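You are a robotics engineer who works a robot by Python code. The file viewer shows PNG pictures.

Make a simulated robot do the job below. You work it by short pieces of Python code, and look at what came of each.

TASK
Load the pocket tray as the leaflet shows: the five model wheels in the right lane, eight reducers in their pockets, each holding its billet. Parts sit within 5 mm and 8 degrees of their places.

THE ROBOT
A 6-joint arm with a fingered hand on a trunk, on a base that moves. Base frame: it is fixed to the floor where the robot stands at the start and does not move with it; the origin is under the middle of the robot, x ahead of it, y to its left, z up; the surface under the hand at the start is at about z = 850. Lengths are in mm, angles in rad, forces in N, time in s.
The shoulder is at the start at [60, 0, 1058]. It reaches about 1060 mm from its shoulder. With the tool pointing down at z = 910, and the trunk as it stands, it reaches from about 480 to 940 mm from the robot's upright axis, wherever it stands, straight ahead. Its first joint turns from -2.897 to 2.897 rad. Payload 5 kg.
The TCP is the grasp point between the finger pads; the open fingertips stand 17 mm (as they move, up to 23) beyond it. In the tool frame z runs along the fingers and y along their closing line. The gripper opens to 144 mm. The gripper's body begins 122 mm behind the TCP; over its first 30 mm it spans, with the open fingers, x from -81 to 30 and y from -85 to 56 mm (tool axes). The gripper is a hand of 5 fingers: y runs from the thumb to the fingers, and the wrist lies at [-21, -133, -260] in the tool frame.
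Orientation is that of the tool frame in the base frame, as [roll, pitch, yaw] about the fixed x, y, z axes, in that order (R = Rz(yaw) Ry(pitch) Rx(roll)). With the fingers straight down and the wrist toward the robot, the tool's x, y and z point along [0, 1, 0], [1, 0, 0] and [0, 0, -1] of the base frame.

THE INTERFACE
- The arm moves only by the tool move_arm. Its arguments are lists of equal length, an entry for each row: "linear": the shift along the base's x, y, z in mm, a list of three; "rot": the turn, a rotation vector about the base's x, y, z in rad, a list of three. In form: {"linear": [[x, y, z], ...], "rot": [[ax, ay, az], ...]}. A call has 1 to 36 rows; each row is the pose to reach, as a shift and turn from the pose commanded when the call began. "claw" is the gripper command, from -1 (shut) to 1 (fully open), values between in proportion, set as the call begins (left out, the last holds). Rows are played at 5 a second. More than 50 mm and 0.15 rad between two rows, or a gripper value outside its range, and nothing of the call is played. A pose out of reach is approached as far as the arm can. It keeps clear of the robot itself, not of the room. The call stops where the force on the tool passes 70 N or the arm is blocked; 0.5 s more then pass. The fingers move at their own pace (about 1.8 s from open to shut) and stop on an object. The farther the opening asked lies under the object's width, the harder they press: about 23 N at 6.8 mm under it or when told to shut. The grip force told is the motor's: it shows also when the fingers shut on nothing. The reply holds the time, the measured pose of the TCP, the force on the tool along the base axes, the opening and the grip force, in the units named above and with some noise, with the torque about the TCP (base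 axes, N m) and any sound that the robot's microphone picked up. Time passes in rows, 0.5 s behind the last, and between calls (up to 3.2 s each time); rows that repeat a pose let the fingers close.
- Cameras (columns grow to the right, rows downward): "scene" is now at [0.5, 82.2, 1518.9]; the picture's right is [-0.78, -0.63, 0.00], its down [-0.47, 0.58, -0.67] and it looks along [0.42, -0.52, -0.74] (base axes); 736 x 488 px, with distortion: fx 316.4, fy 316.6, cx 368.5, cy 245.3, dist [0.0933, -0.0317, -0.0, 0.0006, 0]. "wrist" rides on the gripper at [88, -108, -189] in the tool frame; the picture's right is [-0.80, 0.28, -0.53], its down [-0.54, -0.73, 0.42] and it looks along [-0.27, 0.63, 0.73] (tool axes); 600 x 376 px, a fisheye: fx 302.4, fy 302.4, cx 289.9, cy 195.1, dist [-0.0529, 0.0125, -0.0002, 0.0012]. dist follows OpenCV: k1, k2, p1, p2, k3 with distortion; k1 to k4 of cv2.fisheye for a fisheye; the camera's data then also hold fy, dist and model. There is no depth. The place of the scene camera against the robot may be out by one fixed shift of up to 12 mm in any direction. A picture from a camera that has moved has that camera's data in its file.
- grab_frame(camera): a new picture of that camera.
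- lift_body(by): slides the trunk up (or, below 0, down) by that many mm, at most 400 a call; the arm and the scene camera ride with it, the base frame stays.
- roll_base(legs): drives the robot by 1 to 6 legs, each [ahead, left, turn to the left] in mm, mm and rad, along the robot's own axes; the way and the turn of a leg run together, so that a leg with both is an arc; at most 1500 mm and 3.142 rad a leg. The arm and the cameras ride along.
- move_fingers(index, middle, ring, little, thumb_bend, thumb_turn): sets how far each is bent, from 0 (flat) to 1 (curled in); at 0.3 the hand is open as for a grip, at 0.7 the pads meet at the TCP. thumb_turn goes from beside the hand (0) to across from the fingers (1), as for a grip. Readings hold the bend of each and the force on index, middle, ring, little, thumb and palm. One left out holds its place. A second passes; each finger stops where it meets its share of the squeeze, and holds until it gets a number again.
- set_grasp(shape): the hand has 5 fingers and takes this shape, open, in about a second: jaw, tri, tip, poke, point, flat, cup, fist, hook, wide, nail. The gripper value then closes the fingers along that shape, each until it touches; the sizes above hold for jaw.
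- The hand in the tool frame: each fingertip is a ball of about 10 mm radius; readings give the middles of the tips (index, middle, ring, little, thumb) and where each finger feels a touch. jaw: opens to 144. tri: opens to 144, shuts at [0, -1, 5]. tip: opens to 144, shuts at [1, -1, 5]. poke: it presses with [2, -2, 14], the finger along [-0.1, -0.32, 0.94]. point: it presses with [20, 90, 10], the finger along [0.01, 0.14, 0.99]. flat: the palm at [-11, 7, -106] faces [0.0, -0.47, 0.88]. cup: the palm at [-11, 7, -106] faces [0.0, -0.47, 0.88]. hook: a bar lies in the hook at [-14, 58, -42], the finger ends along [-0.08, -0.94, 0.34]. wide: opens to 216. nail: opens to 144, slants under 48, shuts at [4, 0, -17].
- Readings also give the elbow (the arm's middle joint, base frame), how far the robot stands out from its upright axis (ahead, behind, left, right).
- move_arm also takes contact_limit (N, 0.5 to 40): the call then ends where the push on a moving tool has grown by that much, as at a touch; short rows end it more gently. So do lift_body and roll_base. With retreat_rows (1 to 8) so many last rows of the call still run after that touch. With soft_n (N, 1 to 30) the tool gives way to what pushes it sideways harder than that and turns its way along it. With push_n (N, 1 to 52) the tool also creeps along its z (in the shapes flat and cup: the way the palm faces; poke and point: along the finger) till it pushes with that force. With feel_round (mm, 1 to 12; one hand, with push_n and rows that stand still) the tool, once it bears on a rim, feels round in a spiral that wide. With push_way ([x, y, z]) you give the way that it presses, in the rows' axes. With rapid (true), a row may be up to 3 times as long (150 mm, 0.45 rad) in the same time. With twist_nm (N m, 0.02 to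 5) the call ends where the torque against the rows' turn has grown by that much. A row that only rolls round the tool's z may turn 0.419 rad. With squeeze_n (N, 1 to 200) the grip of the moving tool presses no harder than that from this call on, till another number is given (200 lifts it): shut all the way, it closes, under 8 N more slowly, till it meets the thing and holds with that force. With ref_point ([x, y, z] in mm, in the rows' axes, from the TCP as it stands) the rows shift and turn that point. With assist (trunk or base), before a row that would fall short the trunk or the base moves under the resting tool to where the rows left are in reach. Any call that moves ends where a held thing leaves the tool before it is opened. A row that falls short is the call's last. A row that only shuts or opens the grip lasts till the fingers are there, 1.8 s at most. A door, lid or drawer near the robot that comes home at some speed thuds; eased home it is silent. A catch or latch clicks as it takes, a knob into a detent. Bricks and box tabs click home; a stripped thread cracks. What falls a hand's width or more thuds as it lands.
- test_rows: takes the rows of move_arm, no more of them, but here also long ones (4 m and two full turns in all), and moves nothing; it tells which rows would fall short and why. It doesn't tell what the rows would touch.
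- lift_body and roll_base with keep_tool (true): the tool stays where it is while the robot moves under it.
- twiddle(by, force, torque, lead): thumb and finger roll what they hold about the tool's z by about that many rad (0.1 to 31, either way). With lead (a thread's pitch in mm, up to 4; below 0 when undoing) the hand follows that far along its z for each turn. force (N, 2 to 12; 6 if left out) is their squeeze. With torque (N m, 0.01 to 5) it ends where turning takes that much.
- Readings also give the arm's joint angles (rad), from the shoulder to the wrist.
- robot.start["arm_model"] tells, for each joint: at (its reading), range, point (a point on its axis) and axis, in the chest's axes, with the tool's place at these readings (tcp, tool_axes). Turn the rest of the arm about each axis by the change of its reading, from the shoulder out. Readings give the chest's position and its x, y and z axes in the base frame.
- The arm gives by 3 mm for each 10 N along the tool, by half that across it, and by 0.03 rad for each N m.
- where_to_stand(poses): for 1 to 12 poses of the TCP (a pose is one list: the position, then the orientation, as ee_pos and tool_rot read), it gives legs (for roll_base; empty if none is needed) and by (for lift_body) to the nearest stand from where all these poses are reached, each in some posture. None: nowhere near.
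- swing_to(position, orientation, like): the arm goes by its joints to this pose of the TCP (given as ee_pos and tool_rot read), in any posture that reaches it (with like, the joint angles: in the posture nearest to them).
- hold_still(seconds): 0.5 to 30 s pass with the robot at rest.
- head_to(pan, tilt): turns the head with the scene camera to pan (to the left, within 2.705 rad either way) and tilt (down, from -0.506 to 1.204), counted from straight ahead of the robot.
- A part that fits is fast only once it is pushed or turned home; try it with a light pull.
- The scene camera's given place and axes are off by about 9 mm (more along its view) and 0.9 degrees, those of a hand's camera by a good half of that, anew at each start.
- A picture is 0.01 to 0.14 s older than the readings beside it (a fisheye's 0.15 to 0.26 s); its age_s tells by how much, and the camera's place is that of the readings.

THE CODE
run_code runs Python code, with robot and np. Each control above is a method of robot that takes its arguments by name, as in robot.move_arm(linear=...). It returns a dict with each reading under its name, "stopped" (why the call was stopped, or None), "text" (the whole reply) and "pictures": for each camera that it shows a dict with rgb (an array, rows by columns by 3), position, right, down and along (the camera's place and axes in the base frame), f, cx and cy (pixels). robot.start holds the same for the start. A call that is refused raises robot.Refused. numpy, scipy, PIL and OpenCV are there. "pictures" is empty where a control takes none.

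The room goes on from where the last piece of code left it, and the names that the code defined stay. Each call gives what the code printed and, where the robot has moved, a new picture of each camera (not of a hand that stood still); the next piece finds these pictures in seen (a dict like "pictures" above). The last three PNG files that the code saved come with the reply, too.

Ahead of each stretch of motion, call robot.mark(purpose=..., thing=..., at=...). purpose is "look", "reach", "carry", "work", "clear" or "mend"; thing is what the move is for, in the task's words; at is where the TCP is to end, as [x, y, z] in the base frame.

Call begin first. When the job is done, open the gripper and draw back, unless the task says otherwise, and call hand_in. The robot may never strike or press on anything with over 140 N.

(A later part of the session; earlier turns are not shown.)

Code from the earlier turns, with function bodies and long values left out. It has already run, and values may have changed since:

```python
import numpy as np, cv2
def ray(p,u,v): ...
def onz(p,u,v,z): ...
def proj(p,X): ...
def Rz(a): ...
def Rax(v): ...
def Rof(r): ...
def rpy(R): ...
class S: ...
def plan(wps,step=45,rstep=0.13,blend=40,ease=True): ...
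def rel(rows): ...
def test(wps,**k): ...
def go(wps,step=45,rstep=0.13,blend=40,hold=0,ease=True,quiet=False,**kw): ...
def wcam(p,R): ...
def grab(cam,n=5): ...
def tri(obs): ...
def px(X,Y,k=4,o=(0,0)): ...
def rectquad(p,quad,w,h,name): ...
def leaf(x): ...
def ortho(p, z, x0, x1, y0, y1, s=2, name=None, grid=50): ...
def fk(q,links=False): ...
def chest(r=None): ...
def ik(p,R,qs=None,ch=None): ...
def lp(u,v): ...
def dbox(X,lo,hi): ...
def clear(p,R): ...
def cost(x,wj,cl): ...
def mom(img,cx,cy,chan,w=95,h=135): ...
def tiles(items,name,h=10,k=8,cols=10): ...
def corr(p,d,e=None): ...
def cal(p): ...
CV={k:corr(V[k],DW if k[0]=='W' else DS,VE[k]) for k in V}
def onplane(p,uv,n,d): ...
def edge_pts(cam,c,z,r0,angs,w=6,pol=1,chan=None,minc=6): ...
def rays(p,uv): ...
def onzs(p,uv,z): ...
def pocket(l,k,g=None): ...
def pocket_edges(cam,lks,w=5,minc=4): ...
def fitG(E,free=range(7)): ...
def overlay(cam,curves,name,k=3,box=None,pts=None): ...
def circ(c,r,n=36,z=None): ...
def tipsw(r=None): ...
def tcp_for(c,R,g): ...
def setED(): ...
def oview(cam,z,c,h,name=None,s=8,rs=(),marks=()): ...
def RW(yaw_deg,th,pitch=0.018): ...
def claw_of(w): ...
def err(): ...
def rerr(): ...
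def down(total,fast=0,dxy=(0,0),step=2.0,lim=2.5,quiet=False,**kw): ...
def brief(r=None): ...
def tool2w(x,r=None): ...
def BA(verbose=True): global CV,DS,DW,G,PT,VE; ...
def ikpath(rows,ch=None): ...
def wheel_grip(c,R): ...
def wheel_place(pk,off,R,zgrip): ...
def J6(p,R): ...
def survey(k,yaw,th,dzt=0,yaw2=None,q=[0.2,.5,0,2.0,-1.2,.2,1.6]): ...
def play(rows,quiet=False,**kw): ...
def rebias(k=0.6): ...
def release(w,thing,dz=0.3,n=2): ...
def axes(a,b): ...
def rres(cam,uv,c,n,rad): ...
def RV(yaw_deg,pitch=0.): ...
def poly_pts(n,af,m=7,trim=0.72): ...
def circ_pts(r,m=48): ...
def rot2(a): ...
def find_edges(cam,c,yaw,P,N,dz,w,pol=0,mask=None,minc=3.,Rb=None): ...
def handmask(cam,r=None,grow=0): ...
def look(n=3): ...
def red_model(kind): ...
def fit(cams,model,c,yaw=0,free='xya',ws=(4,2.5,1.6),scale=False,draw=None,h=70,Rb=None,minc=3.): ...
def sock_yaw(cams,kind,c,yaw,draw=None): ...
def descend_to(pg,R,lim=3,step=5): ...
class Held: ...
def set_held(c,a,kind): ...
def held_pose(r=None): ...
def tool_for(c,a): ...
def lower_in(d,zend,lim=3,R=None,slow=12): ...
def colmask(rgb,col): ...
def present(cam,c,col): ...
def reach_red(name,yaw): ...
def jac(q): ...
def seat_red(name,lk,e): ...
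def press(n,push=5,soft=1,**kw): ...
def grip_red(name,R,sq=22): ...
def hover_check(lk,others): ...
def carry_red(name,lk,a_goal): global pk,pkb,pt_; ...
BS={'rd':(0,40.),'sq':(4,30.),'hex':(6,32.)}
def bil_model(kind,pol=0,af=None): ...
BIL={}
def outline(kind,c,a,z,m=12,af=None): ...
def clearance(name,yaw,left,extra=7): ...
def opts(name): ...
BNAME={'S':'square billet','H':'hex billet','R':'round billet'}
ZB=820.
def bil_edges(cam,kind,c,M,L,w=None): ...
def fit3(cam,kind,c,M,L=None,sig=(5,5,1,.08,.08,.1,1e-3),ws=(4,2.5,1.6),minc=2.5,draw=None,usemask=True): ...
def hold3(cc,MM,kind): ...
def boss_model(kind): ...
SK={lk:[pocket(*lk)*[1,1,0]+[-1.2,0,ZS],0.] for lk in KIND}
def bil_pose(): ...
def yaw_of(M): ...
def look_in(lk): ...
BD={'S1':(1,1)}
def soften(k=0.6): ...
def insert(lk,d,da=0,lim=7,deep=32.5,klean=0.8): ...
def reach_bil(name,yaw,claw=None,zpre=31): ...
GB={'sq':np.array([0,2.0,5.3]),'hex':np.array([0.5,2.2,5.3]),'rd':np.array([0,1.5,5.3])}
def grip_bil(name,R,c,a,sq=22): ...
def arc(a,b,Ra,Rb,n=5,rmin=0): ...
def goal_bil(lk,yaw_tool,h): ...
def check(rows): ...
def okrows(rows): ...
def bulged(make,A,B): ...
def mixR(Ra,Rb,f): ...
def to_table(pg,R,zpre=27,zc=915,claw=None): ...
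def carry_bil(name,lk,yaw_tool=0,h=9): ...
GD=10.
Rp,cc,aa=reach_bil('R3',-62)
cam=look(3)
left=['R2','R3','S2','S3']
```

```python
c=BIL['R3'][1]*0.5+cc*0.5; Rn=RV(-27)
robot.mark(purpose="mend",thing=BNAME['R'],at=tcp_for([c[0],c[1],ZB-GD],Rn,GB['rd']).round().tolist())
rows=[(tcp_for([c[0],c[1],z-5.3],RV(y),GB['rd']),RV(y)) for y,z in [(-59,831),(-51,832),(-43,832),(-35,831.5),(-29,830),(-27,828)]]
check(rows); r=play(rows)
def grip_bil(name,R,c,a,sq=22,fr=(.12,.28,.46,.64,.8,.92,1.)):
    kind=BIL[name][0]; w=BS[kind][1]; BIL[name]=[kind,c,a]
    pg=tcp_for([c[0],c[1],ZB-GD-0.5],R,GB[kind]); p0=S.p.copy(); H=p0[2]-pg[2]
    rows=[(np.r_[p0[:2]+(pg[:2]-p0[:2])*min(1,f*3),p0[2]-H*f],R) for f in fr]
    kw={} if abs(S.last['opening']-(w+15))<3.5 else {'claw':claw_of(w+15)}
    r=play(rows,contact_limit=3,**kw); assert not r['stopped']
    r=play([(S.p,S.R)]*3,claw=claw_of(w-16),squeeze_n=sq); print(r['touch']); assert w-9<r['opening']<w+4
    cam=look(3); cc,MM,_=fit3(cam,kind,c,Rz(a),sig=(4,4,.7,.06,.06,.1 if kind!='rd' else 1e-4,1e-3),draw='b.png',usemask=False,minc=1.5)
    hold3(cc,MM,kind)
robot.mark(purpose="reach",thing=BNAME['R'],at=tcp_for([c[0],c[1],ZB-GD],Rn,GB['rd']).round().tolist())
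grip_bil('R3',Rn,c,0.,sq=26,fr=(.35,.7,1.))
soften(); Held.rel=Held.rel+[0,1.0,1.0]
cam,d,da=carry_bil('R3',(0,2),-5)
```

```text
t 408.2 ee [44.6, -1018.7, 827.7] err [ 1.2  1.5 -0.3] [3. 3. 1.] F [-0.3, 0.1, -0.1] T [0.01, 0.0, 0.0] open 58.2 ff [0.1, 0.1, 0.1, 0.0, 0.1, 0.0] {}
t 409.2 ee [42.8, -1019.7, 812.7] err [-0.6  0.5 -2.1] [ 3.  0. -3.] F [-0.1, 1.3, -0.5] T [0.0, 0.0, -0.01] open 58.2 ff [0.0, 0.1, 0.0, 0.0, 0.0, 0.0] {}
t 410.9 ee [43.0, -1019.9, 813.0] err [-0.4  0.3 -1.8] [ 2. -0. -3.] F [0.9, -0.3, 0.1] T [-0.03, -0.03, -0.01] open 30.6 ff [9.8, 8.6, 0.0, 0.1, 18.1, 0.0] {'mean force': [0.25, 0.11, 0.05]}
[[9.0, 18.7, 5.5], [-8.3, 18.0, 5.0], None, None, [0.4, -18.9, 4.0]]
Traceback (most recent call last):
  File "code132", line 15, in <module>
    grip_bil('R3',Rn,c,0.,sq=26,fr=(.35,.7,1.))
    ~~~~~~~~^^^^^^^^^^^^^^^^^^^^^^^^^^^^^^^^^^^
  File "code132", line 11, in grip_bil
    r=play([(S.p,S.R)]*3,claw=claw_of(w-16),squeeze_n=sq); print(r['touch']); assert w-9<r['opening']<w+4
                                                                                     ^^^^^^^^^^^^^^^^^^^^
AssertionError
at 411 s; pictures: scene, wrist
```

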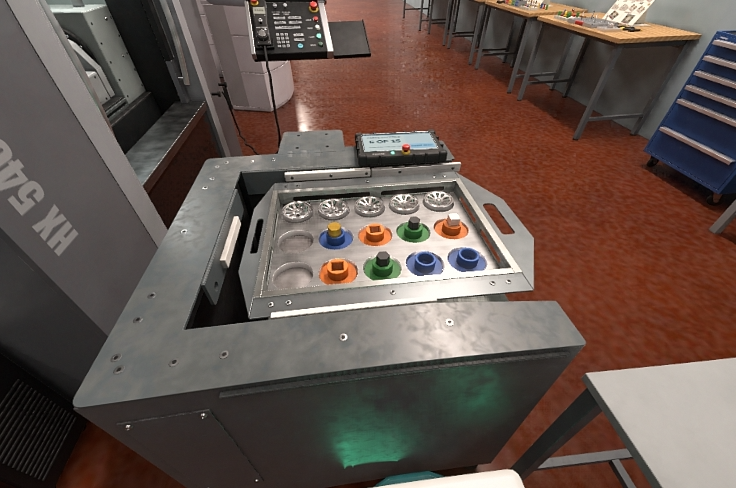

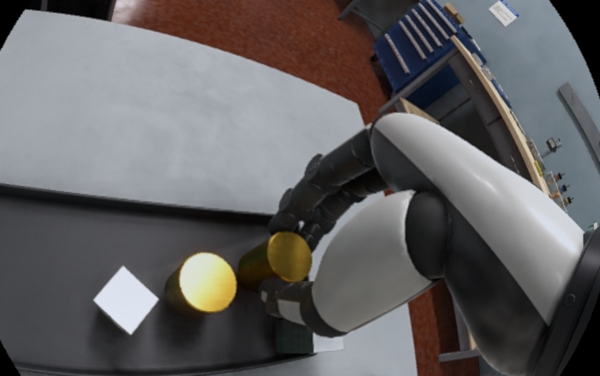

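```python
cam=look(3); cc,MM,_=fit3(cam,'rd',c,np.eye(3),sig=(4,4,.7,.06,.06,1e-4,1e-3),draw='b.png',usemask=False,minc=1.5); hold3(cc,MM,'rd')
for k in ['R2','S2']:
    kind,c0,a0=BIL[k]; c3,M3,_=fit3(cam,kind,c0,Rz(a0),sig=(3,3,.7,1e-4,1e-4,1e-4 if kind=='rd' else .06,1e-3),minc=1.2,usemask=False); BIL[k]=[kind,np.r_[(c3[:2]+c0[:2])/2,ZB],yaw_of(M3)]
soften(); Held.rel=Held.rel+[0,1.0,1.0]
def carry_bil(name,lk,yaw_tool=0,h=9):
    pt,Rt=goal_bil(lk,yaw_tool,h)
    robot.mark(purpose="carry",thing=BNAME[name[0]],at=(pt-[0,0,h+30]).round().tolist())
    p0=S.p.copy(); d=pt[:2]-p0[:2]; d/=np.linalg.norm(d); A=np.r_[p0[:2]+d*70,938]; B=np.r_[pt[:2]-d*80,938]
    def make(mids):
        rows=plan([(p0+[0,0,88],S.R),(A,S.R)]+[(m,mixR(S.R,Rt,f)) for m,f in mids]+[(B,Rt),(np.r_[pt[:2],905],Rt),(pt+[0,0,12],Rt)],step=44,blend=28)
        return [(p0+[0,0,4],S.R)]+rows+[(pt+[0,0,5],Rt),(pt+[0,0,1],Rt),(pt,Rt),(pt,Rt)]
    r=play(bulged(make,A,B)); assert r['finger forces'][4]>6
    return look_in(lk)
cam,d,da=carry_bil('R3',(0,2),-5)
```

```text
fit3 top [   46.8 -1021.5   820.1] bottom [   46.8 -1022.2   765.1] L 55.0 lean [0.  0.7] yaw -0.0 n [34, 11, 16] mad 0.15
in hand top [ 0.3  4.1 -7.1] bottom [-0.4  4.4 47.9]
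fit3 top [  25.1 -956.3  819.1] bottom [  25.1 -956.3  764.1] L 55.0 lean [ 0. -0.] yaw -0.0 n [20, 10, 14] mad 0.18
fit3 top [  10.1 -903.   819.1] bottom [  10.1 -903.   764.1] L 55.0 lean [ 0. -0.] yaw 51.3 n [28, 0, 0] mad 0.18
ik err 0.0 max step [0.1  0.13 0.   0.18 0.06 0.09 0.14] min [ 0.2  -0.1   0.    0.82  0.04  0.42 -1.95] max [ 1.79  0.93  0.    2.08  0.41  1.57 -0.39]
bulge 0 31
t 418.0 ee [679.5, -369.8, 853.8] err [ 0.4  0.9 -1.4] [-4. -1. -3.] F [0.1, 0.6, -5.8] T [-0.01, -0.01, 0.01] open 30.5 ff [7.9, 7.3, 0.1, 0.0, 12.9, 0.0] {}
fit3 top [ 682.2 -369.9  860.2] bottom [ 682.3 -369.7  805.2] L 55.0 lean [-0.1 -0.2] yaw 22.0 n [27, 15, 14] mad 0.16
in hand top [ 0.2  2.7 -6.4] bottom [ 0.1  2.9 48.6]
fit [ 683.4 -369.7  797.3] yaw 0.0 n 22 mad 0.16  
socket [ 683.4 -369.7  797.3] was off [-0.8  1.2] bottom - socket [-1.1  0.   7.9] dyaw 22.0
at 418 s; pictures: scene, wrist, u.png, b.png, a.png
```

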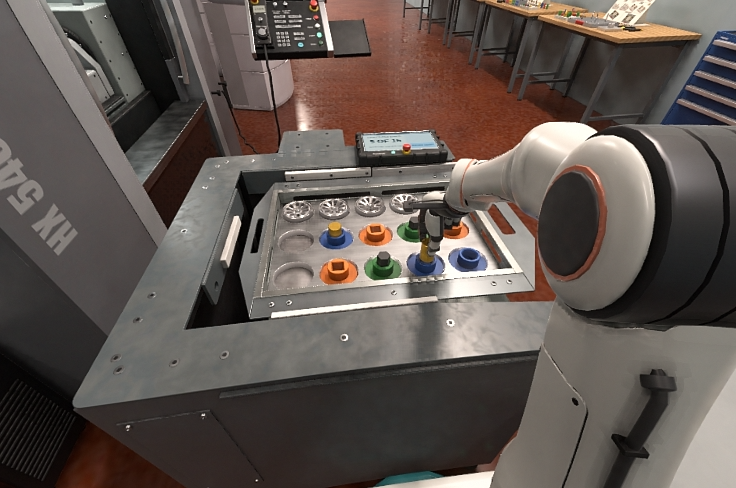

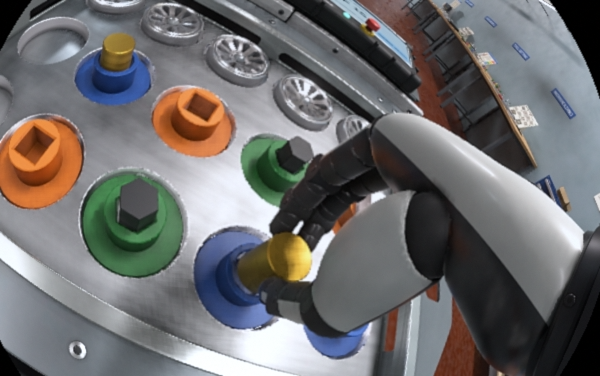

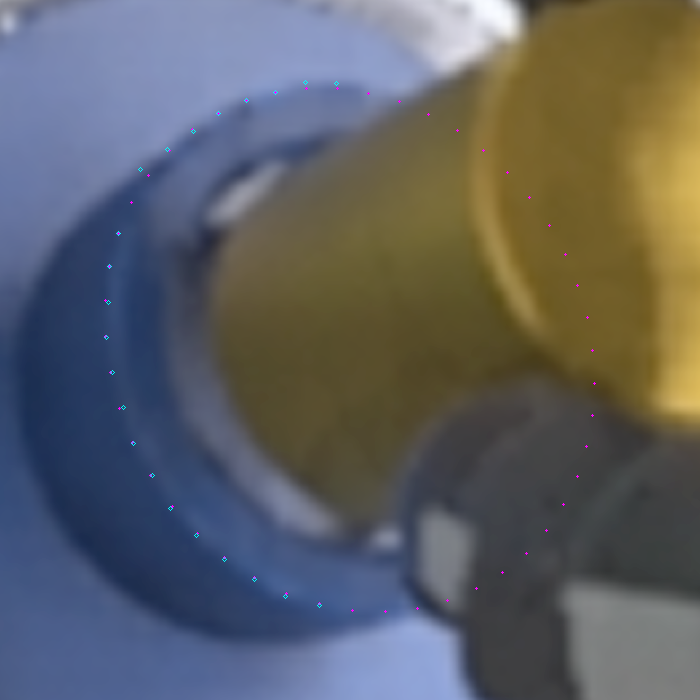

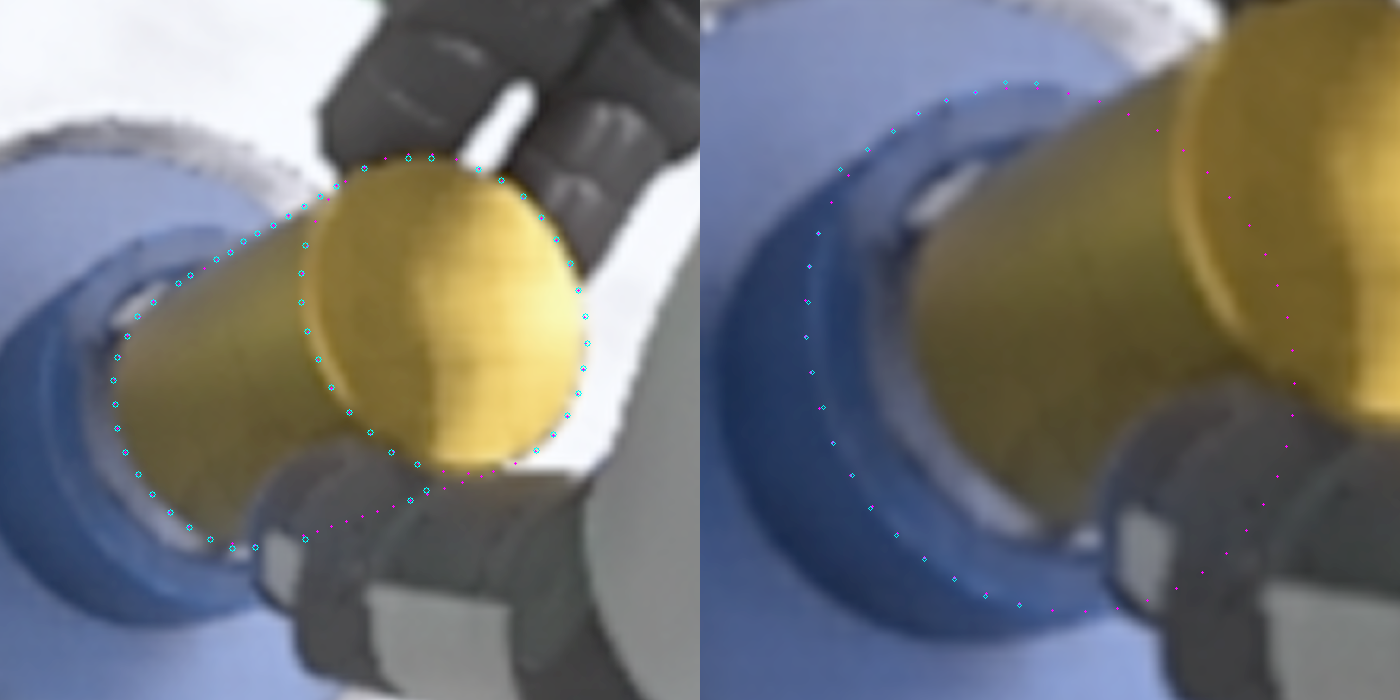

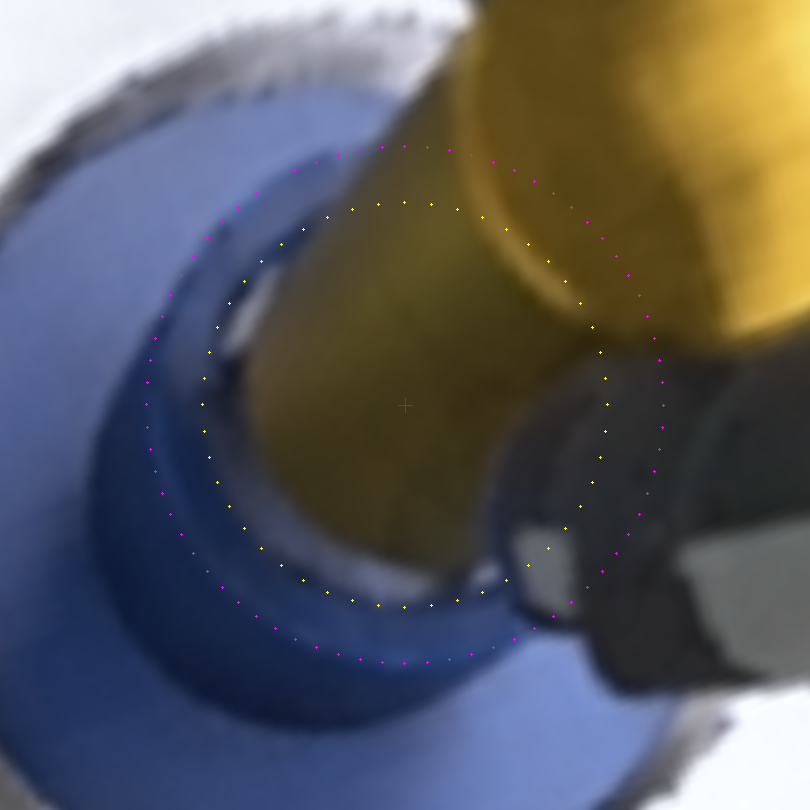

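```python
r,dep=insert((0,2),[1.4,-0.1],0,lim=9,deep=31)
print(dep,r['touch'])
assert dep>27.5
BD['R3']=(0,2)
release(55,BNAME['R'],dz=2,n=1)
print(clearance('R2',-20,['S2','S3']))
GD=9.5
Rp,cc,aa=reach_bil('R2',-20)
```

```text
t 420.9 ee [681.3, -370.6, 817.0] err [0.8 0.2 2.8] [-4. -6. -1.] F [0.0, -0.4, 2.6] T [-0.02, -0.04, 0.0] open 31.0 ff [8.5, 7.2, 0.0, 0.0, 15.3, 0.0] {}
foot - socket [  0.9  -0.8 -28.9]
28.884766648729396 [[9.1, 19.2, 6.5], [-9.2, 16.7, 5.9], None, None, [0.5, -19.3, 4.6]]
t 421.7 ee [680.1, -369.7, 815.2] err [-0.4  1.1 -1. ] [-2. -1. -3.] F [0.4, -1.1, 0.7] T [0.03, 0.01, -0.02] open 35.8 ff [0.1, 0.3, 0.1, 0.0, 0.0, 0.0] {}
(np.float64(16.3), 'S2')
ik err 0.0 max step [0.11 0.11 0.   0.14 0.05 0.09 0.13] min [ 0.21 -0.13  0.    1.1   0.15  0.38 -2.16] max [ 1.85  0.76  0.    2.15  0.45  1.57 -0.43]
bulge 0 28
t 428.4 ee [21.2, -955.0, 846.8] err [-0.6  0.   0. ] [-3. -2. -1.] F [-0.1, 1.1, -0.1] T [0.0, 0.03, 0.02] open 56.1 ff [0.0, 0.0, 0.0, 0.0, 0.0, 0.0] {}
fit [  26.3 -955.1  820. ] yaw -0.0 n 33 mad 0.18  
fit3 top [  26.5 -955.8  818.9] bottom [  26.5 -955.8  765.1] L 53.8 lean [0. 0.] yaw -0.0 n [31, 10, 21] mad 0.2
moved [2.4 0.1 0. ] 0.0
at 428 s; pictures: scene, wrist, a.png
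```

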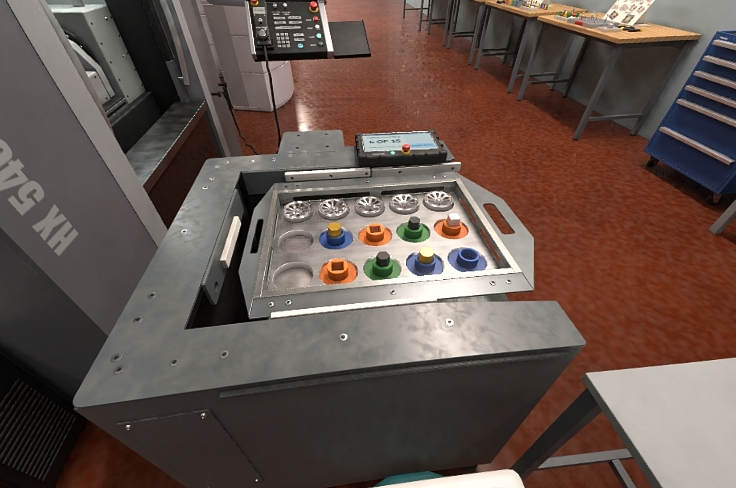

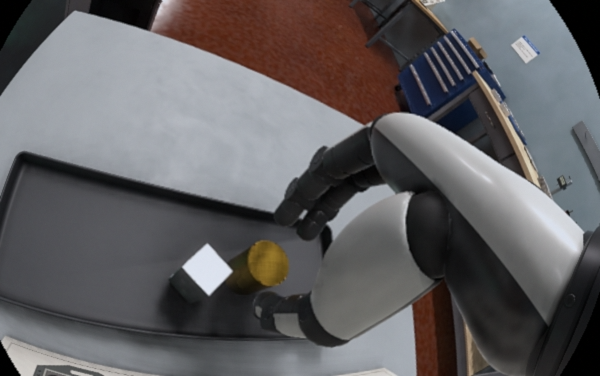

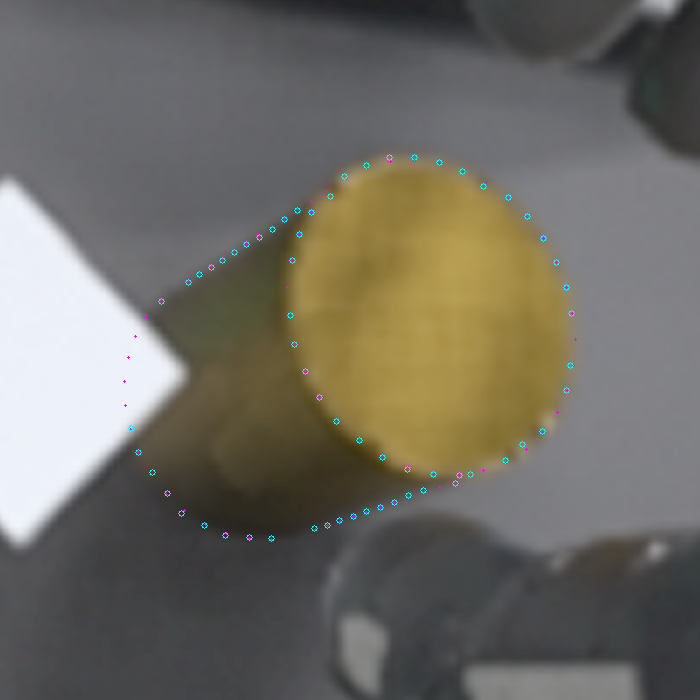

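```python
def grip_bil(name,R,c,a,sq=22,fr=(.12,.28,.46,.64,.8,.92,1.)):
    kind=BIL[name][0]; w=BS[kind][1]; BIL[name]=[kind,c,a]
    pg=tcp_for([c[0],c[1],ZB-GD-0.5],R,GB[kind]); p0=S.p.copy(); H=p0[2]-pg[2]
    rows=[(np.r_[p0[:2]+(pg[:2]-p0[:2])*min(1,f*3),p0[2]-H*f],R) for f in fr]
    kw={} if abs(S.last['opening']-(w+15))<3.5 else {'claw':claw_of(w+15)}
    r=play(rows,contact_limit=3,**kw); assert not r['stopped']
    r=play([(S.p,S.R)]*3,claw=claw_of(w-20),squeeze_n=sq); print(r['touch']); ff=r['finger forces']; assert ff[4]>10 and min(ff[:2])>2 and r['opening']>w-14
    cam=look(3); cc,MM,_=fit3(cam,kind,c,Rz(a),sig=(4,4,.7,.06,.06,.1 if kind!='rd' else 1e-4,1e-3),draw='b.png',usemask=False,minc=1.5)
    hold3(cc,MM,kind)
grip_bil('R2',Rp,cc+[-1,0,0],0.,sq=24)
soften(); Held.rel=Held.rel+[0,0,1.0]
cam,d,da=carry_bil('R2',(0,1),-10)
```

```text
t 430.3 ee [23.1, -952.8, 814.3] err [-0.1  2.2 -1. ] [-3. -2. -1.] F [-0.3, -0.4, -1.0] T [-0.01, 0.02, 0.0] open 56.1 ff [0.1, 0.1, 0.1, 0.1, 0.0, 0.1] {}
t 432.0 ee [23.1, -953.0, 814.2] err [-0.1  2.  -1.1] [-3. -4. -1.] F [0.5, -0.4, 0.1] T [0.0, -0.08, 0.01] open 30.5 ff [10.8, 10.8, 0.0, 0.0, 20.9, 0.0] {'mean force': [0.0, -0.01, 0.32]}
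[[9.2, 17.3, 6.0], [-10.3, 18.4, 4.8], None, None, [1.8, -20.0, 3.8]]
fit3 top [  25.3 -956.7  819.9] bottom [  25.3 -957.3  764.9] L 55.0 lean [0.1 0.6] yaw -0.0 n [31, 7, 18] mad 0.17
in hand top [-2.8  3.4 -5.7] bottom [-3.2  3.3 49.3]
ik err 0.0 max step [0.09 0.1  0.   0.12 0.05 0.08 0.11] min [ 0.41  0.01  0.    1.1   0.16  0.48 -2.17] max [ 1.84  0.78  0.    1.96  0.41  1.6  -0.62]
bulge 0 29
t 438.7 ee [682.8, -490.7, 854.9] err [ 0.6  0.6 -1.7] [ 1. -4.  2.] F [0.4, -0.5, -6.3] T [0.0, -0.02, -0.01] open 29.3 ff [11.6, 10.4, 0.1, 0.0, 20.7, 0.0] {}
fit3 top [ 685.1 -495.8  858.7] bottom [ 684.4 -493.8  803.7] L 55.0 lean [ 0.8 -2.1] yaw 10.1 n [28, 13, 10] mad 0.19
in hand top [-4.6  3.2 -3.8] bottom [-3.1  1.7 51.2]
fit [ 685.1 -494.5  797.3] yaw 0.0 n 21 mad 0.23  
socket [ 685.1 -494.5  797.3] was off [-0.   0.1] bottom - socket [-0.7  0.7  6.4] dyaw 10.1
at 439 s; pictures: scene, wrist, u.png, b.png, a.png
```

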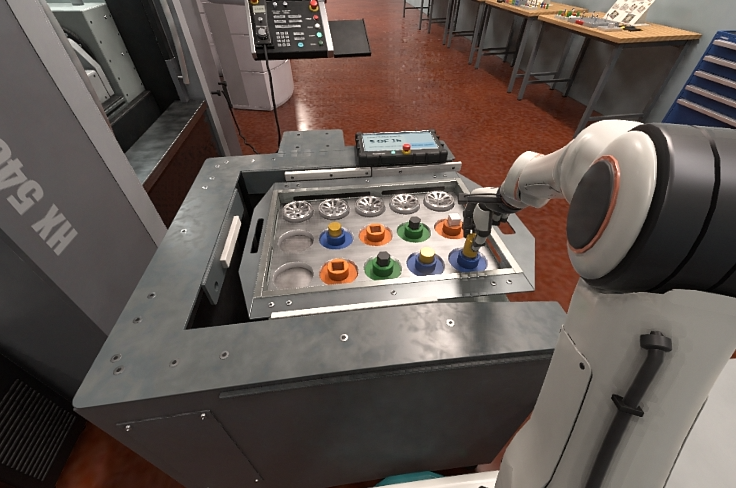

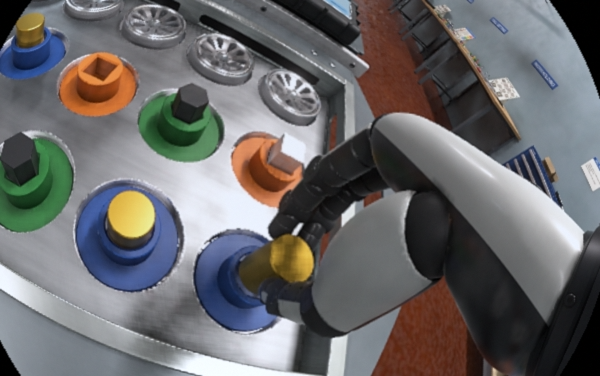

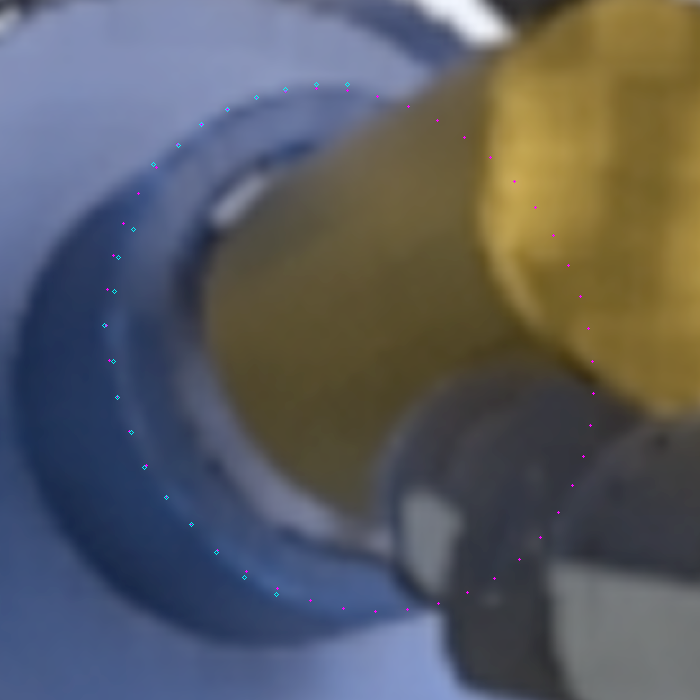

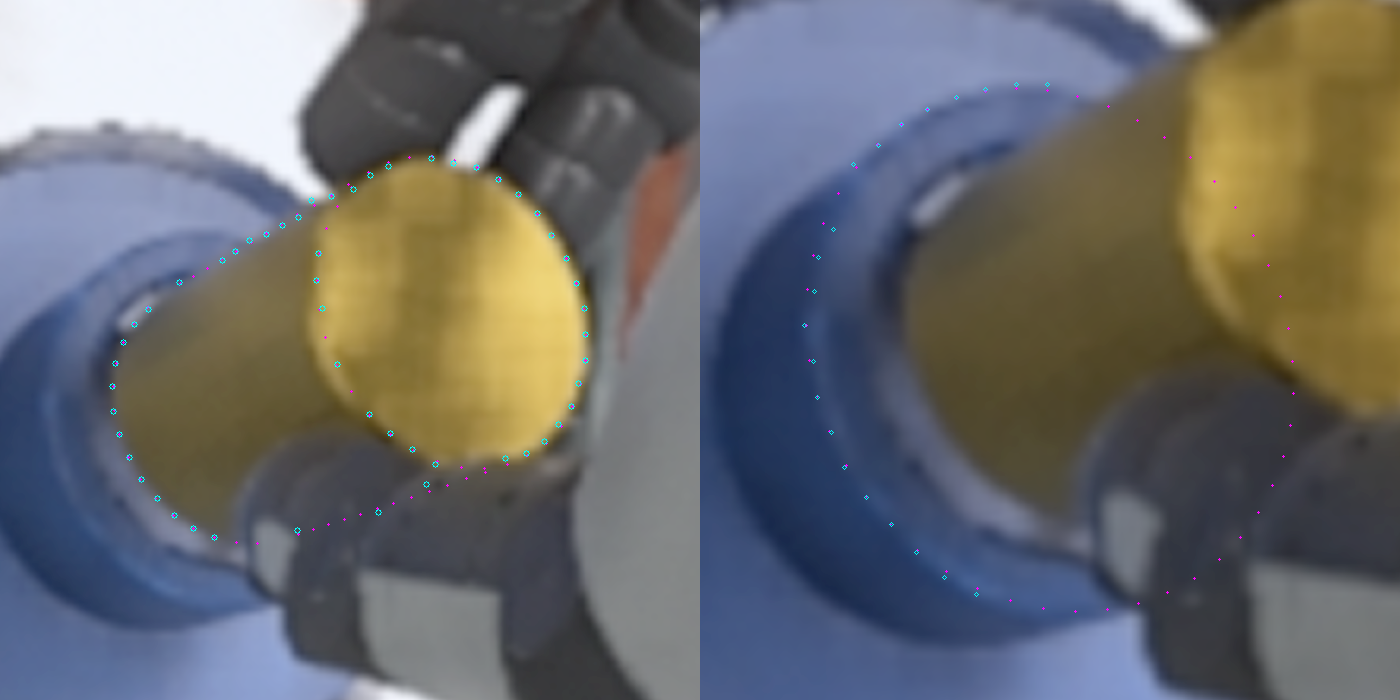

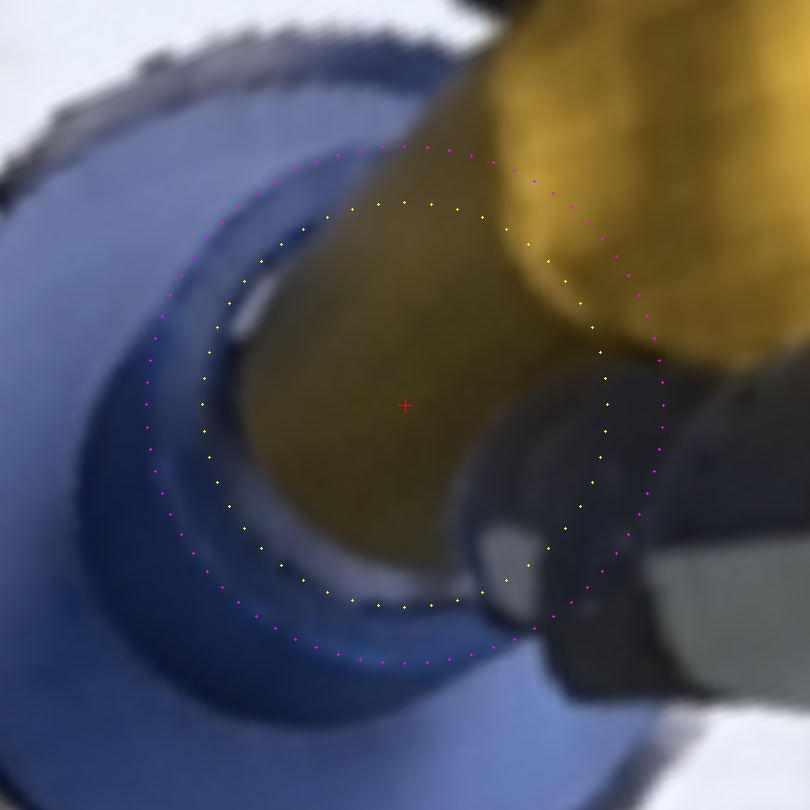

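```python
CV['T9']=cam
r,dep=insert((0,1),[0.8,-0.5],0,lim=9,deep=31)
print(dep,r['touch'])
assert dep>27.5
BD['R2']=(0,1)
release(55,BNAME['R'],dz=2,n=1)
GD=8.
Rp,cc,aa=reach_bil('S2',np.degrees(BIL['S2'][2])-90)
```

```text
t 441.2 ee [681.4, -489.1, 818.4] err [-1.1  1.2 -0.6] [ 3. -1.  1.] F [-0.4, -0.2, -6.0] T [-0.01, 0.0, 0.01] open 29.3 ff [11.9, 10.3, 0.0, 0.0, 20.6, 0.0] {}
foot - socket [ -1.7   0.9 -30. ]
29.954641557418313 [[8.9, 16.9, 5.5], [-9.8, 18.4, 4.7], None, None, [0.9, -19.8, 3.6]]
t 442.6 ee [681.2, -488.1, 819.2] err [-1.3  2.2 -1.8] [ 3. -1.  1.] F [0.3, 0.0, -0.2] T [-0.01, 0.02, 0.01] open 55.7 ff [0.0, 0.1, 0.0, 0.1, 0.0, 0.0] {}
ik err 0.0 max step [0.1  0.09 0.   0.09 0.09 0.08 0.12] min [ 0.4  -0.08  0.    1.53  0.24  0.41 -1.93] max [ 1.89  0.5   0.    2.1   0.46  1.22 -0.65]
bulge 0 26
t 448.6 ee [7.5, -902.1, 846.1] err [ 0.1  0.1 -2.2] [-1. -5.  3.] F [-0.5, 0.5, -0.8] T [0.0, -0.01, -0.04] open 56.2 ff [0.1, 0.0, 0.0, 0.0, 0.1, 0.1] {}
fit [  10.7 -901.9  820. ] yaw 51.4 n 26 mad 0.19  
fit3 top [  10.7 -902.5  819.1] bottom [  10.7 -902.5  763.7] L 55.4 lean [0. 0.] yaw 52.5 n [28, 11, 28] mad 0.22
moved [1.7 0.9 0. ] 1.2
at 449 s; pictures: scene, wrist, a.png
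```

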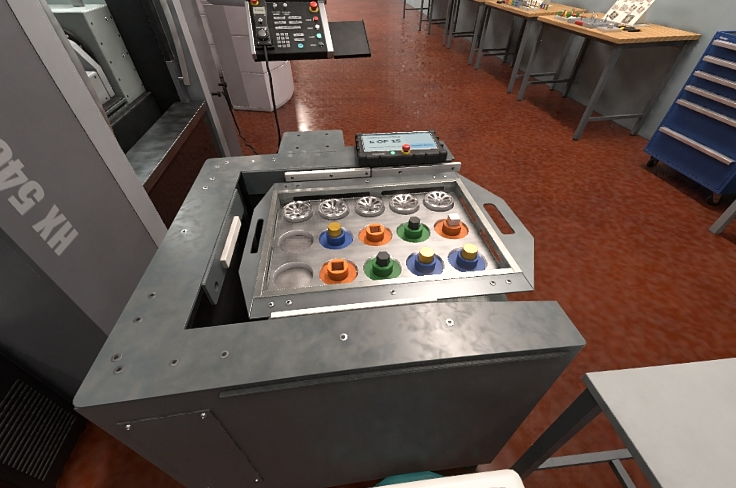

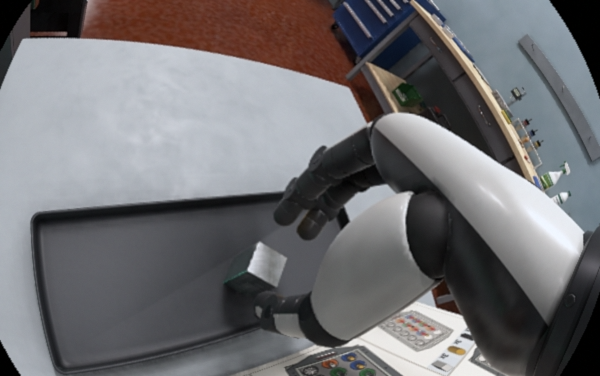

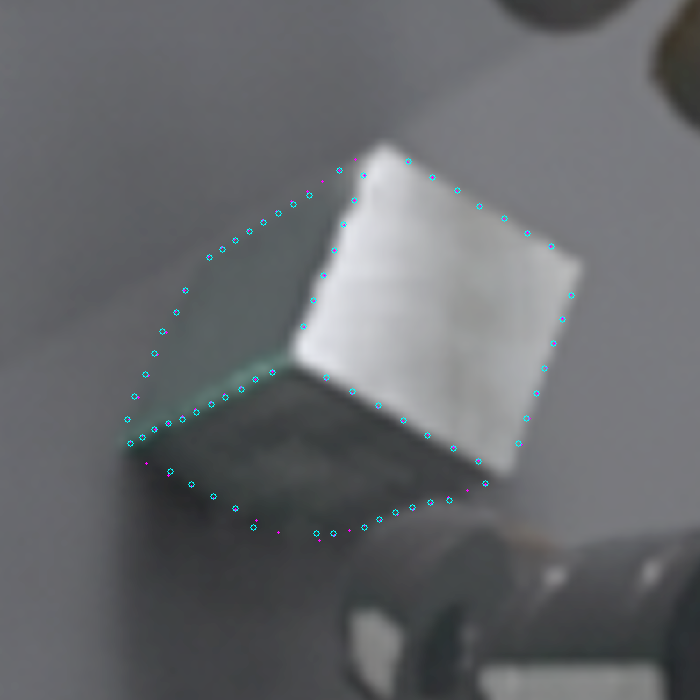

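```python
SK[(1,3)][0][:2]=[830.3,-247.6]
grip_bil('S2',Rp,cc+[-0.8,-0.3,0],np.radians(52),sq=20)
soften()
cam,d,da=carry_bil('S2',(1,3),0)
```

```text
t 450.6 ee [7.5, -900.8, 815.3] err [-0.8  0.8 -1.5] [-2. -7. -0.] F [-0.5, 1.0, 0.6] T [0.0, -0.01, -0.03] open 46.5 ff [0.0, 0.0, 0.0, 0.1, 0.0, 0.0] {}
t 452.3 ee [7.4, -900.9, 815.1] err [-0.9  0.7 -1.7] [-2. -7. -0.] F [-0.2, 0.3, -0.5] T [0.01, -0.02, 0.01] open 24.8 ff [9.7, 8.4, 0.0, 0.0, 17.8, 0.0] {'mean force': [0.05, 0.01, 0.1]}
[[12.5, 12.9, 5.9], [-12.0, 13.3, 5.6], None, None, [-0.2, -17.5, 4.4]]
fit3 top [   7.4 -902.6  819.8] bottom [   6.4 -902.4  764.8] L 55.0 lean [ 1.1 -0.2] yaw 55.6 n [25, 9, 26] mad 0.2
in hand top [-1.3  1.1 -4.7] bottom [-2.  -0.2 50.3]
ik err 0.0 max step [0.12 0.1  0.   0.11 0.06 0.08 0.13] min [-0.04 -0.26  0.    1.37 -0.26  0.57 -1.97] max [1.89 0.58 0.   2.24 0.47 1.26 0.02]
bulge 0 34
t 460.2 ee [830.0, -246.0, 855.1] err [ 0.6  0.2 -1.5] [-2. -5.  1.] F [-0.3, 1.2, -1.7] T [-0.03, -0.01, 0.0] open 24.4 ff [9.8, 8.1, 0.0, 0.0, 18.2, 0.0] {}
fit3 top [ 829.9 -247.7  859.9] bottom [ 829.5 -247.3  804.9] L 55.0 lean [ 0.4 -0.5] yaw 87.2 n [24, 13, 21] mad 0.16
in hand top [-1.7  0.1 -4.8] bottom [-1.6 -1.5 50.2]
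fit [ 831.2 -246.7  797.3] yaw 0.0 n 22 mad 0.17  
socket [ 831.2 -246.7  797.3] was off [0.9 0.9] bottom - socket [-1.7 -0.5  7.6] dyaw -2.8
at 460 s; pictures: scene, wrist, u.png, b.png, a.png
```

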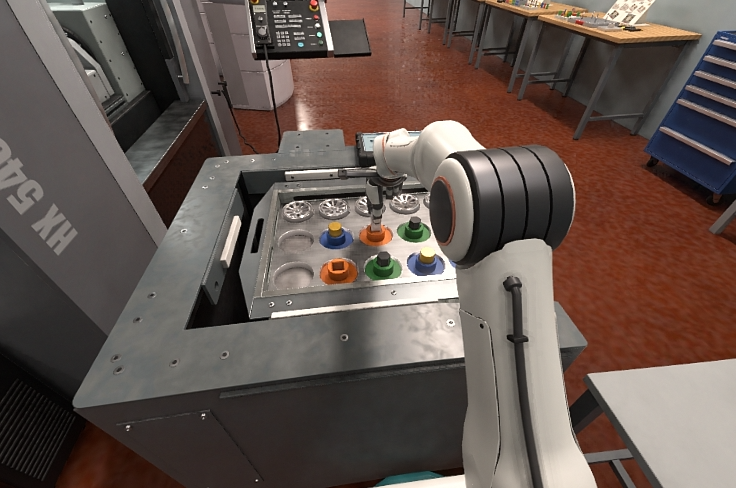

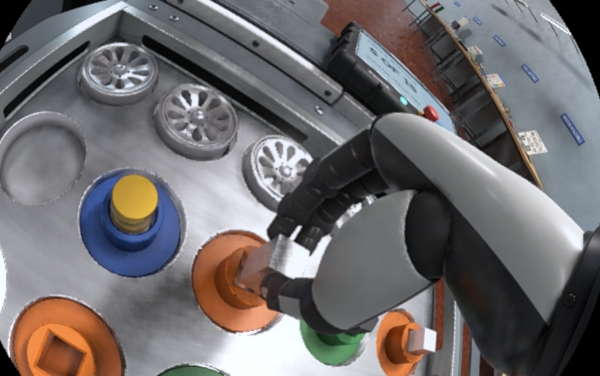

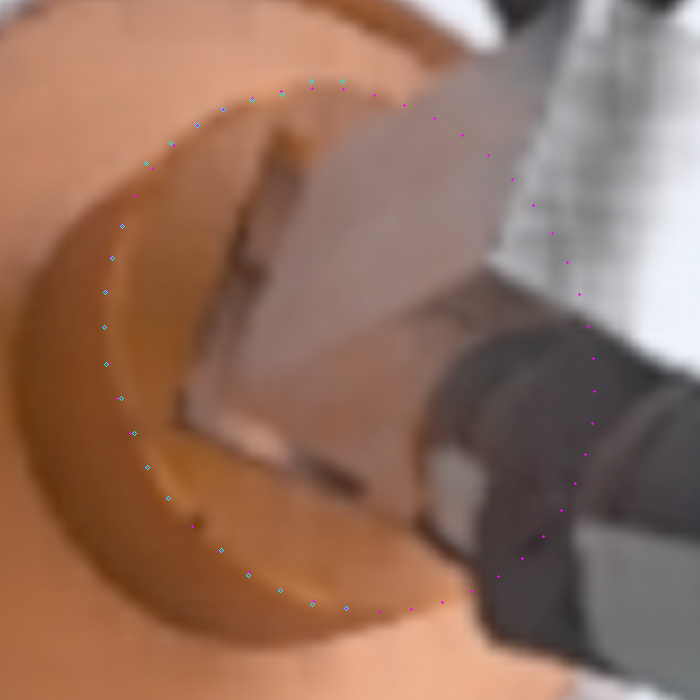

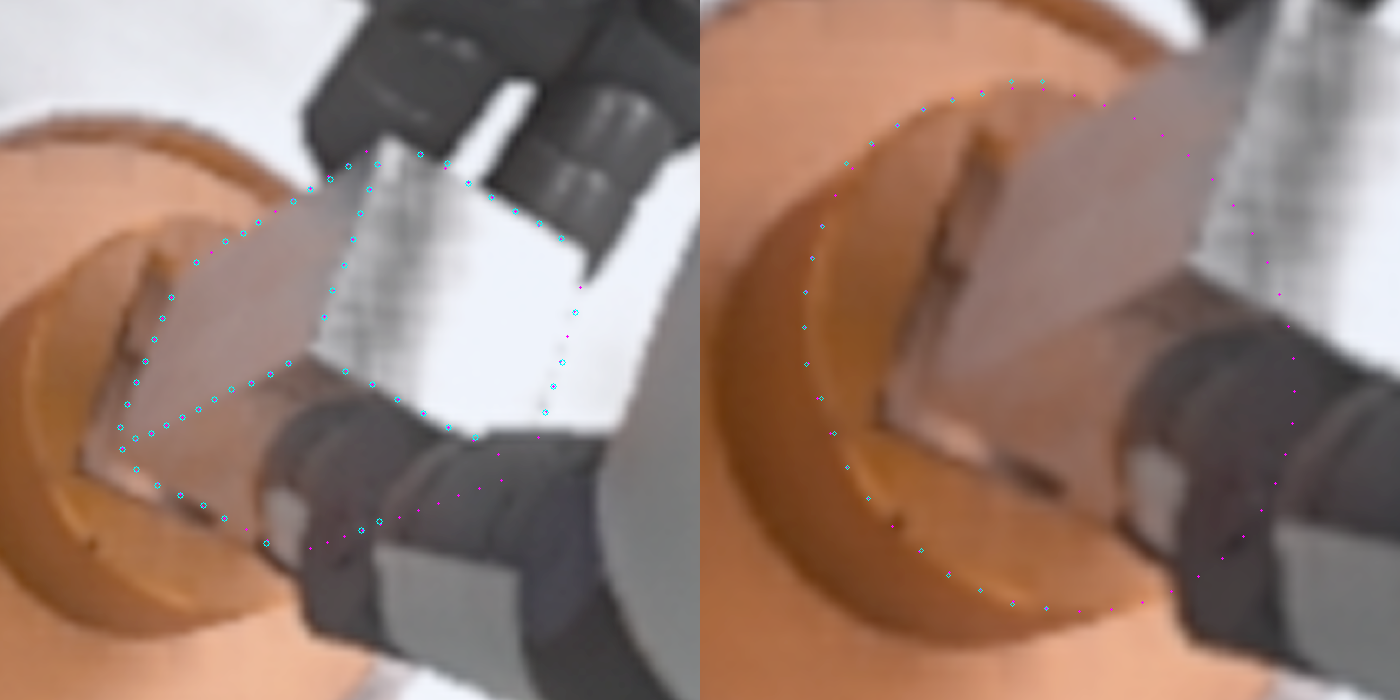

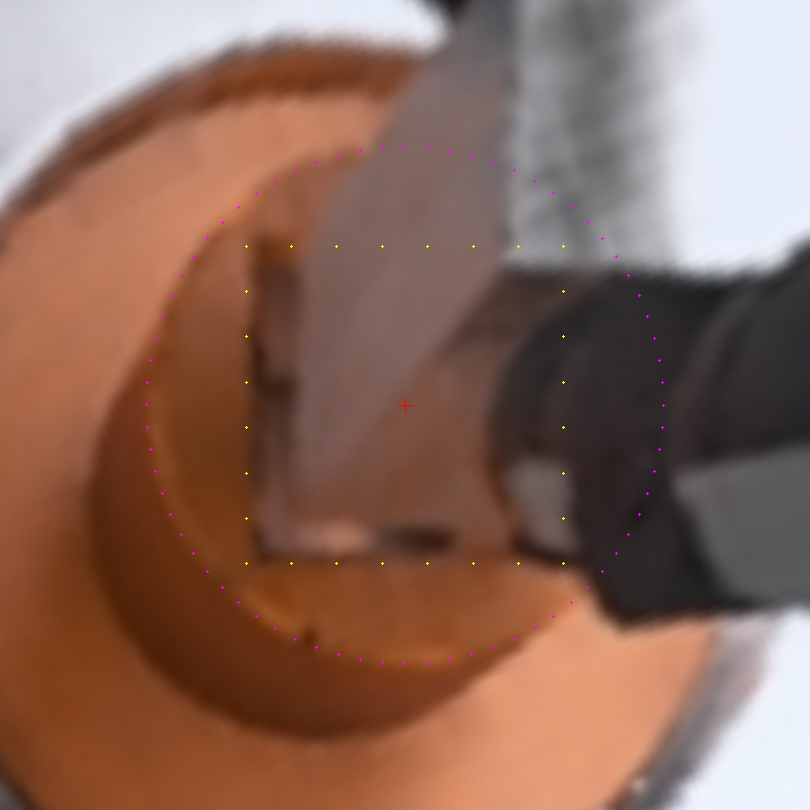

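```python
CV['T10']=cam
r,dep=insert((1,3),[2.4,0.1],np.radians(-2.4),lim=7,deep=32)
print(dep,r['touch'])
assert dep>27.5
BD['S2']=(1,3)
release(46,BNAME['S'],dz=2,n=1)
Rp,cc,aa=reach_bil('S3',np.degrees(BIL['S3'][2])-90)
```

```text
t 462.8 ee [832.1, -245.2, 817.9] err [0.4 0.9 2.3] [-5. -5. -4.] F [-1.1, -1.9, 4.9] T [0.03, 0.03, 0.01] open 24.4 ff [9.9, 8.7, 0.0, 0.1, 19.6, 0.0] {}
foot - socket [  0.4   0.1 -29.6]
29.60816434764388 [[12.3, 13.1, 6.8], [-11.9, 14.1, 4.9], None, None, [-0.4, -15.3, 3.6]]
t 463.6 ee [831.9, -245.0, 816.5] err [ 0.2  1.1 -1.1] [-5. -3. -4.] F [0.3, 0.0, 0.2] T [0.01, -0.01, 0.0] open 29.5 ff [0.2, 0.2, 0.0, 0.1, 0.0, 0.0] {}
ik err 0.0 max step [0.09 0.1  0.   0.11 0.07 0.07 0.11] min [-0.03 -0.19  0.    1.29 -0.21  0.54 -0.43] max [ 1.73  0.65  0.    2.2   0.04  0.7  -0.08]
bulge 0 35
t 471.7 ee [-17.5, -1044.8, 845.8] err [-0.2  1.8 -2.5] [-1.  0.  3.] F [-0.8, -0.5, 0.1] T [-0.02, -0.02, 0.0] open 48.0 ff [0.0, 0.1, 0.0, 0.0, 0.0, 0.0] {}
fit [  -17.3 -1045.2   820. ] yaw -4.3 n 21 mad 0.16  
fit3 top [  -17.4 -1045.    820. ] bottom [  -17.4 -1045.    764.4] L 55.6 lean [-0. -0.] yaw -4.3 n [26, 12, 26] mad 0.19
moved [0.1 3.5 0. ] 0.5
at 472 s; pictures: scene, wrist, a.png
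```

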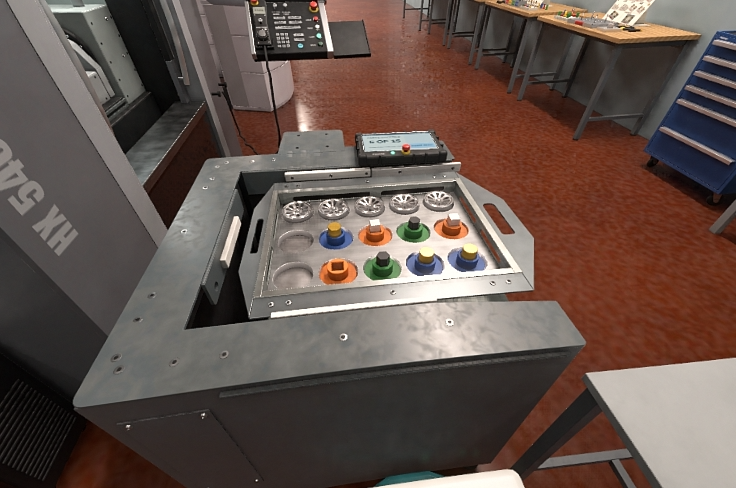

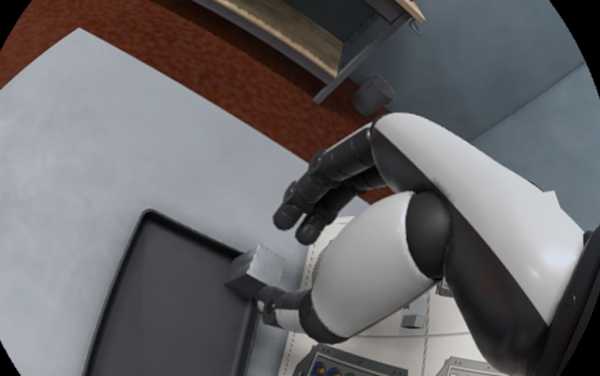

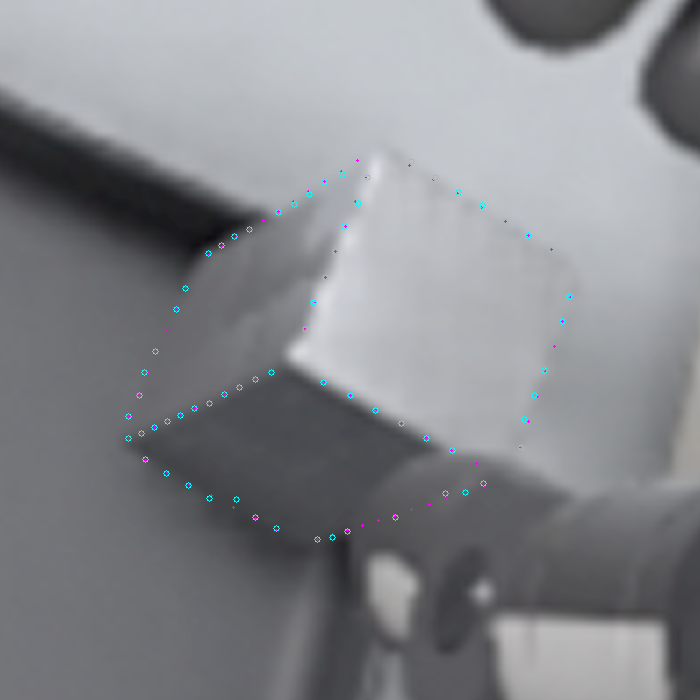

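```python
S.p=S.p+[0,0.8,-1.2]
SK[(0,4)][0][:2]=[684.3,-122.5]
GB['sq']=np.array([0,1.2,5.3])
grip_bil('S3',Rp,cc+[0,-0.5,0],aa,sq=20)
soften()
cam,d,da=carry_bil('S3',(0,4),0)
```

```text
t 473.6 ee [-18.8, -1043.7, 815.7] err [-1.5  0.6 -1.1] [-1.  0.  3.] F [0.2, 0.1, 0.5] T [-0.02, 0.0, -0.02] open 48.0 ff [0.0, 0.0, 0.0, 0.0, 0.1, 0.1] {}
t 475.4 ee [-18.9, -1044.0, 815.6] err [-1.6  0.3 -1.2] [-1.  0.  3.] F [0.1, -0.1, -0.3] T [0.0, -0.02, -0.03] open 25.5 ff [9.8, 8.5, 0.1, 0.0, 18.3, 0.0] {'mean force': [0.36, 0.04, 0.04]}
[[12.6, 14.6, 4.9], [-13.5, 12.7, 4.6], None, None, [0.4, -16.1, 4.1]]
fit3 top [  -17.8 -1044.8   819.6] bottom [  -18.1 -1044.3   764.6] L 55.0 lean [ 0.4 -0.5] yaw -3.6 n [24, 8, 25] mad 0.15
in hand top [ 1.2  0.7 -4. ] bottom [ 0.8  0.2 51. ]
ik err 0.0 max step [0.13 0.11 0.   0.13 0.07 0.1  0.12] min [-0.29 -0.53  0.    1.29 -0.57  0.48 -0.61] max [1.73 0.66 0.   2.44 0.12 0.74 0.53]
ik err 0.0 max step [0.11 0.11 0.   0.12 0.07 0.1  0.12] min [-0.29 -0.41  0.    1.29 -0.57  0.48 -0.51] max [1.73 0.66 0.   2.36 0.07 0.74 0.53]
ik err 0.0 max step [0.1  0.11 0.   0.12 0.08 0.1  0.12] min [-0.29 -0.3   0.    1.29 -0.57  0.48 -0.41] max [1.73 0.66 0.   2.27 0.01 0.74 0.53]
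bulge 80 37
t 483.8 ee [684.7, -124.0, 856.7] err [ 1.1 -0.4 -0.6] [-0. -1. -1.] F [-1.1, -0.4, -1.5] T [0.01, 0.02, 0.0] open 24.7 ff [9.5, 8.5, 0.0, 0.1, 17.9, 0.1] {'mean force': [0.06, -0.05, -1.27]}
fit3 top [ 685.  -124.8  860.8] bottom [ 684.  -123.9  805.8] L 55.0 lean [ 1.  -0.9] yaw 89.5 n [26, 14, 25] mad 0.16
in hand top [-0.8  0.3 -4.1] bottom [-0.1 -1.  50.9]
fit [ 684.8 -121.3  797.3] yaw 0.0 n 23 mad 0.13  
socket [ 684.8 -121.3  797.3] was off [0.5 1.2] bottom - socket [-0.8 -2.6  8.5] dyaw -0.5
at 484 s; pictures: scene, wrist, u.png, b.png, a.png
```

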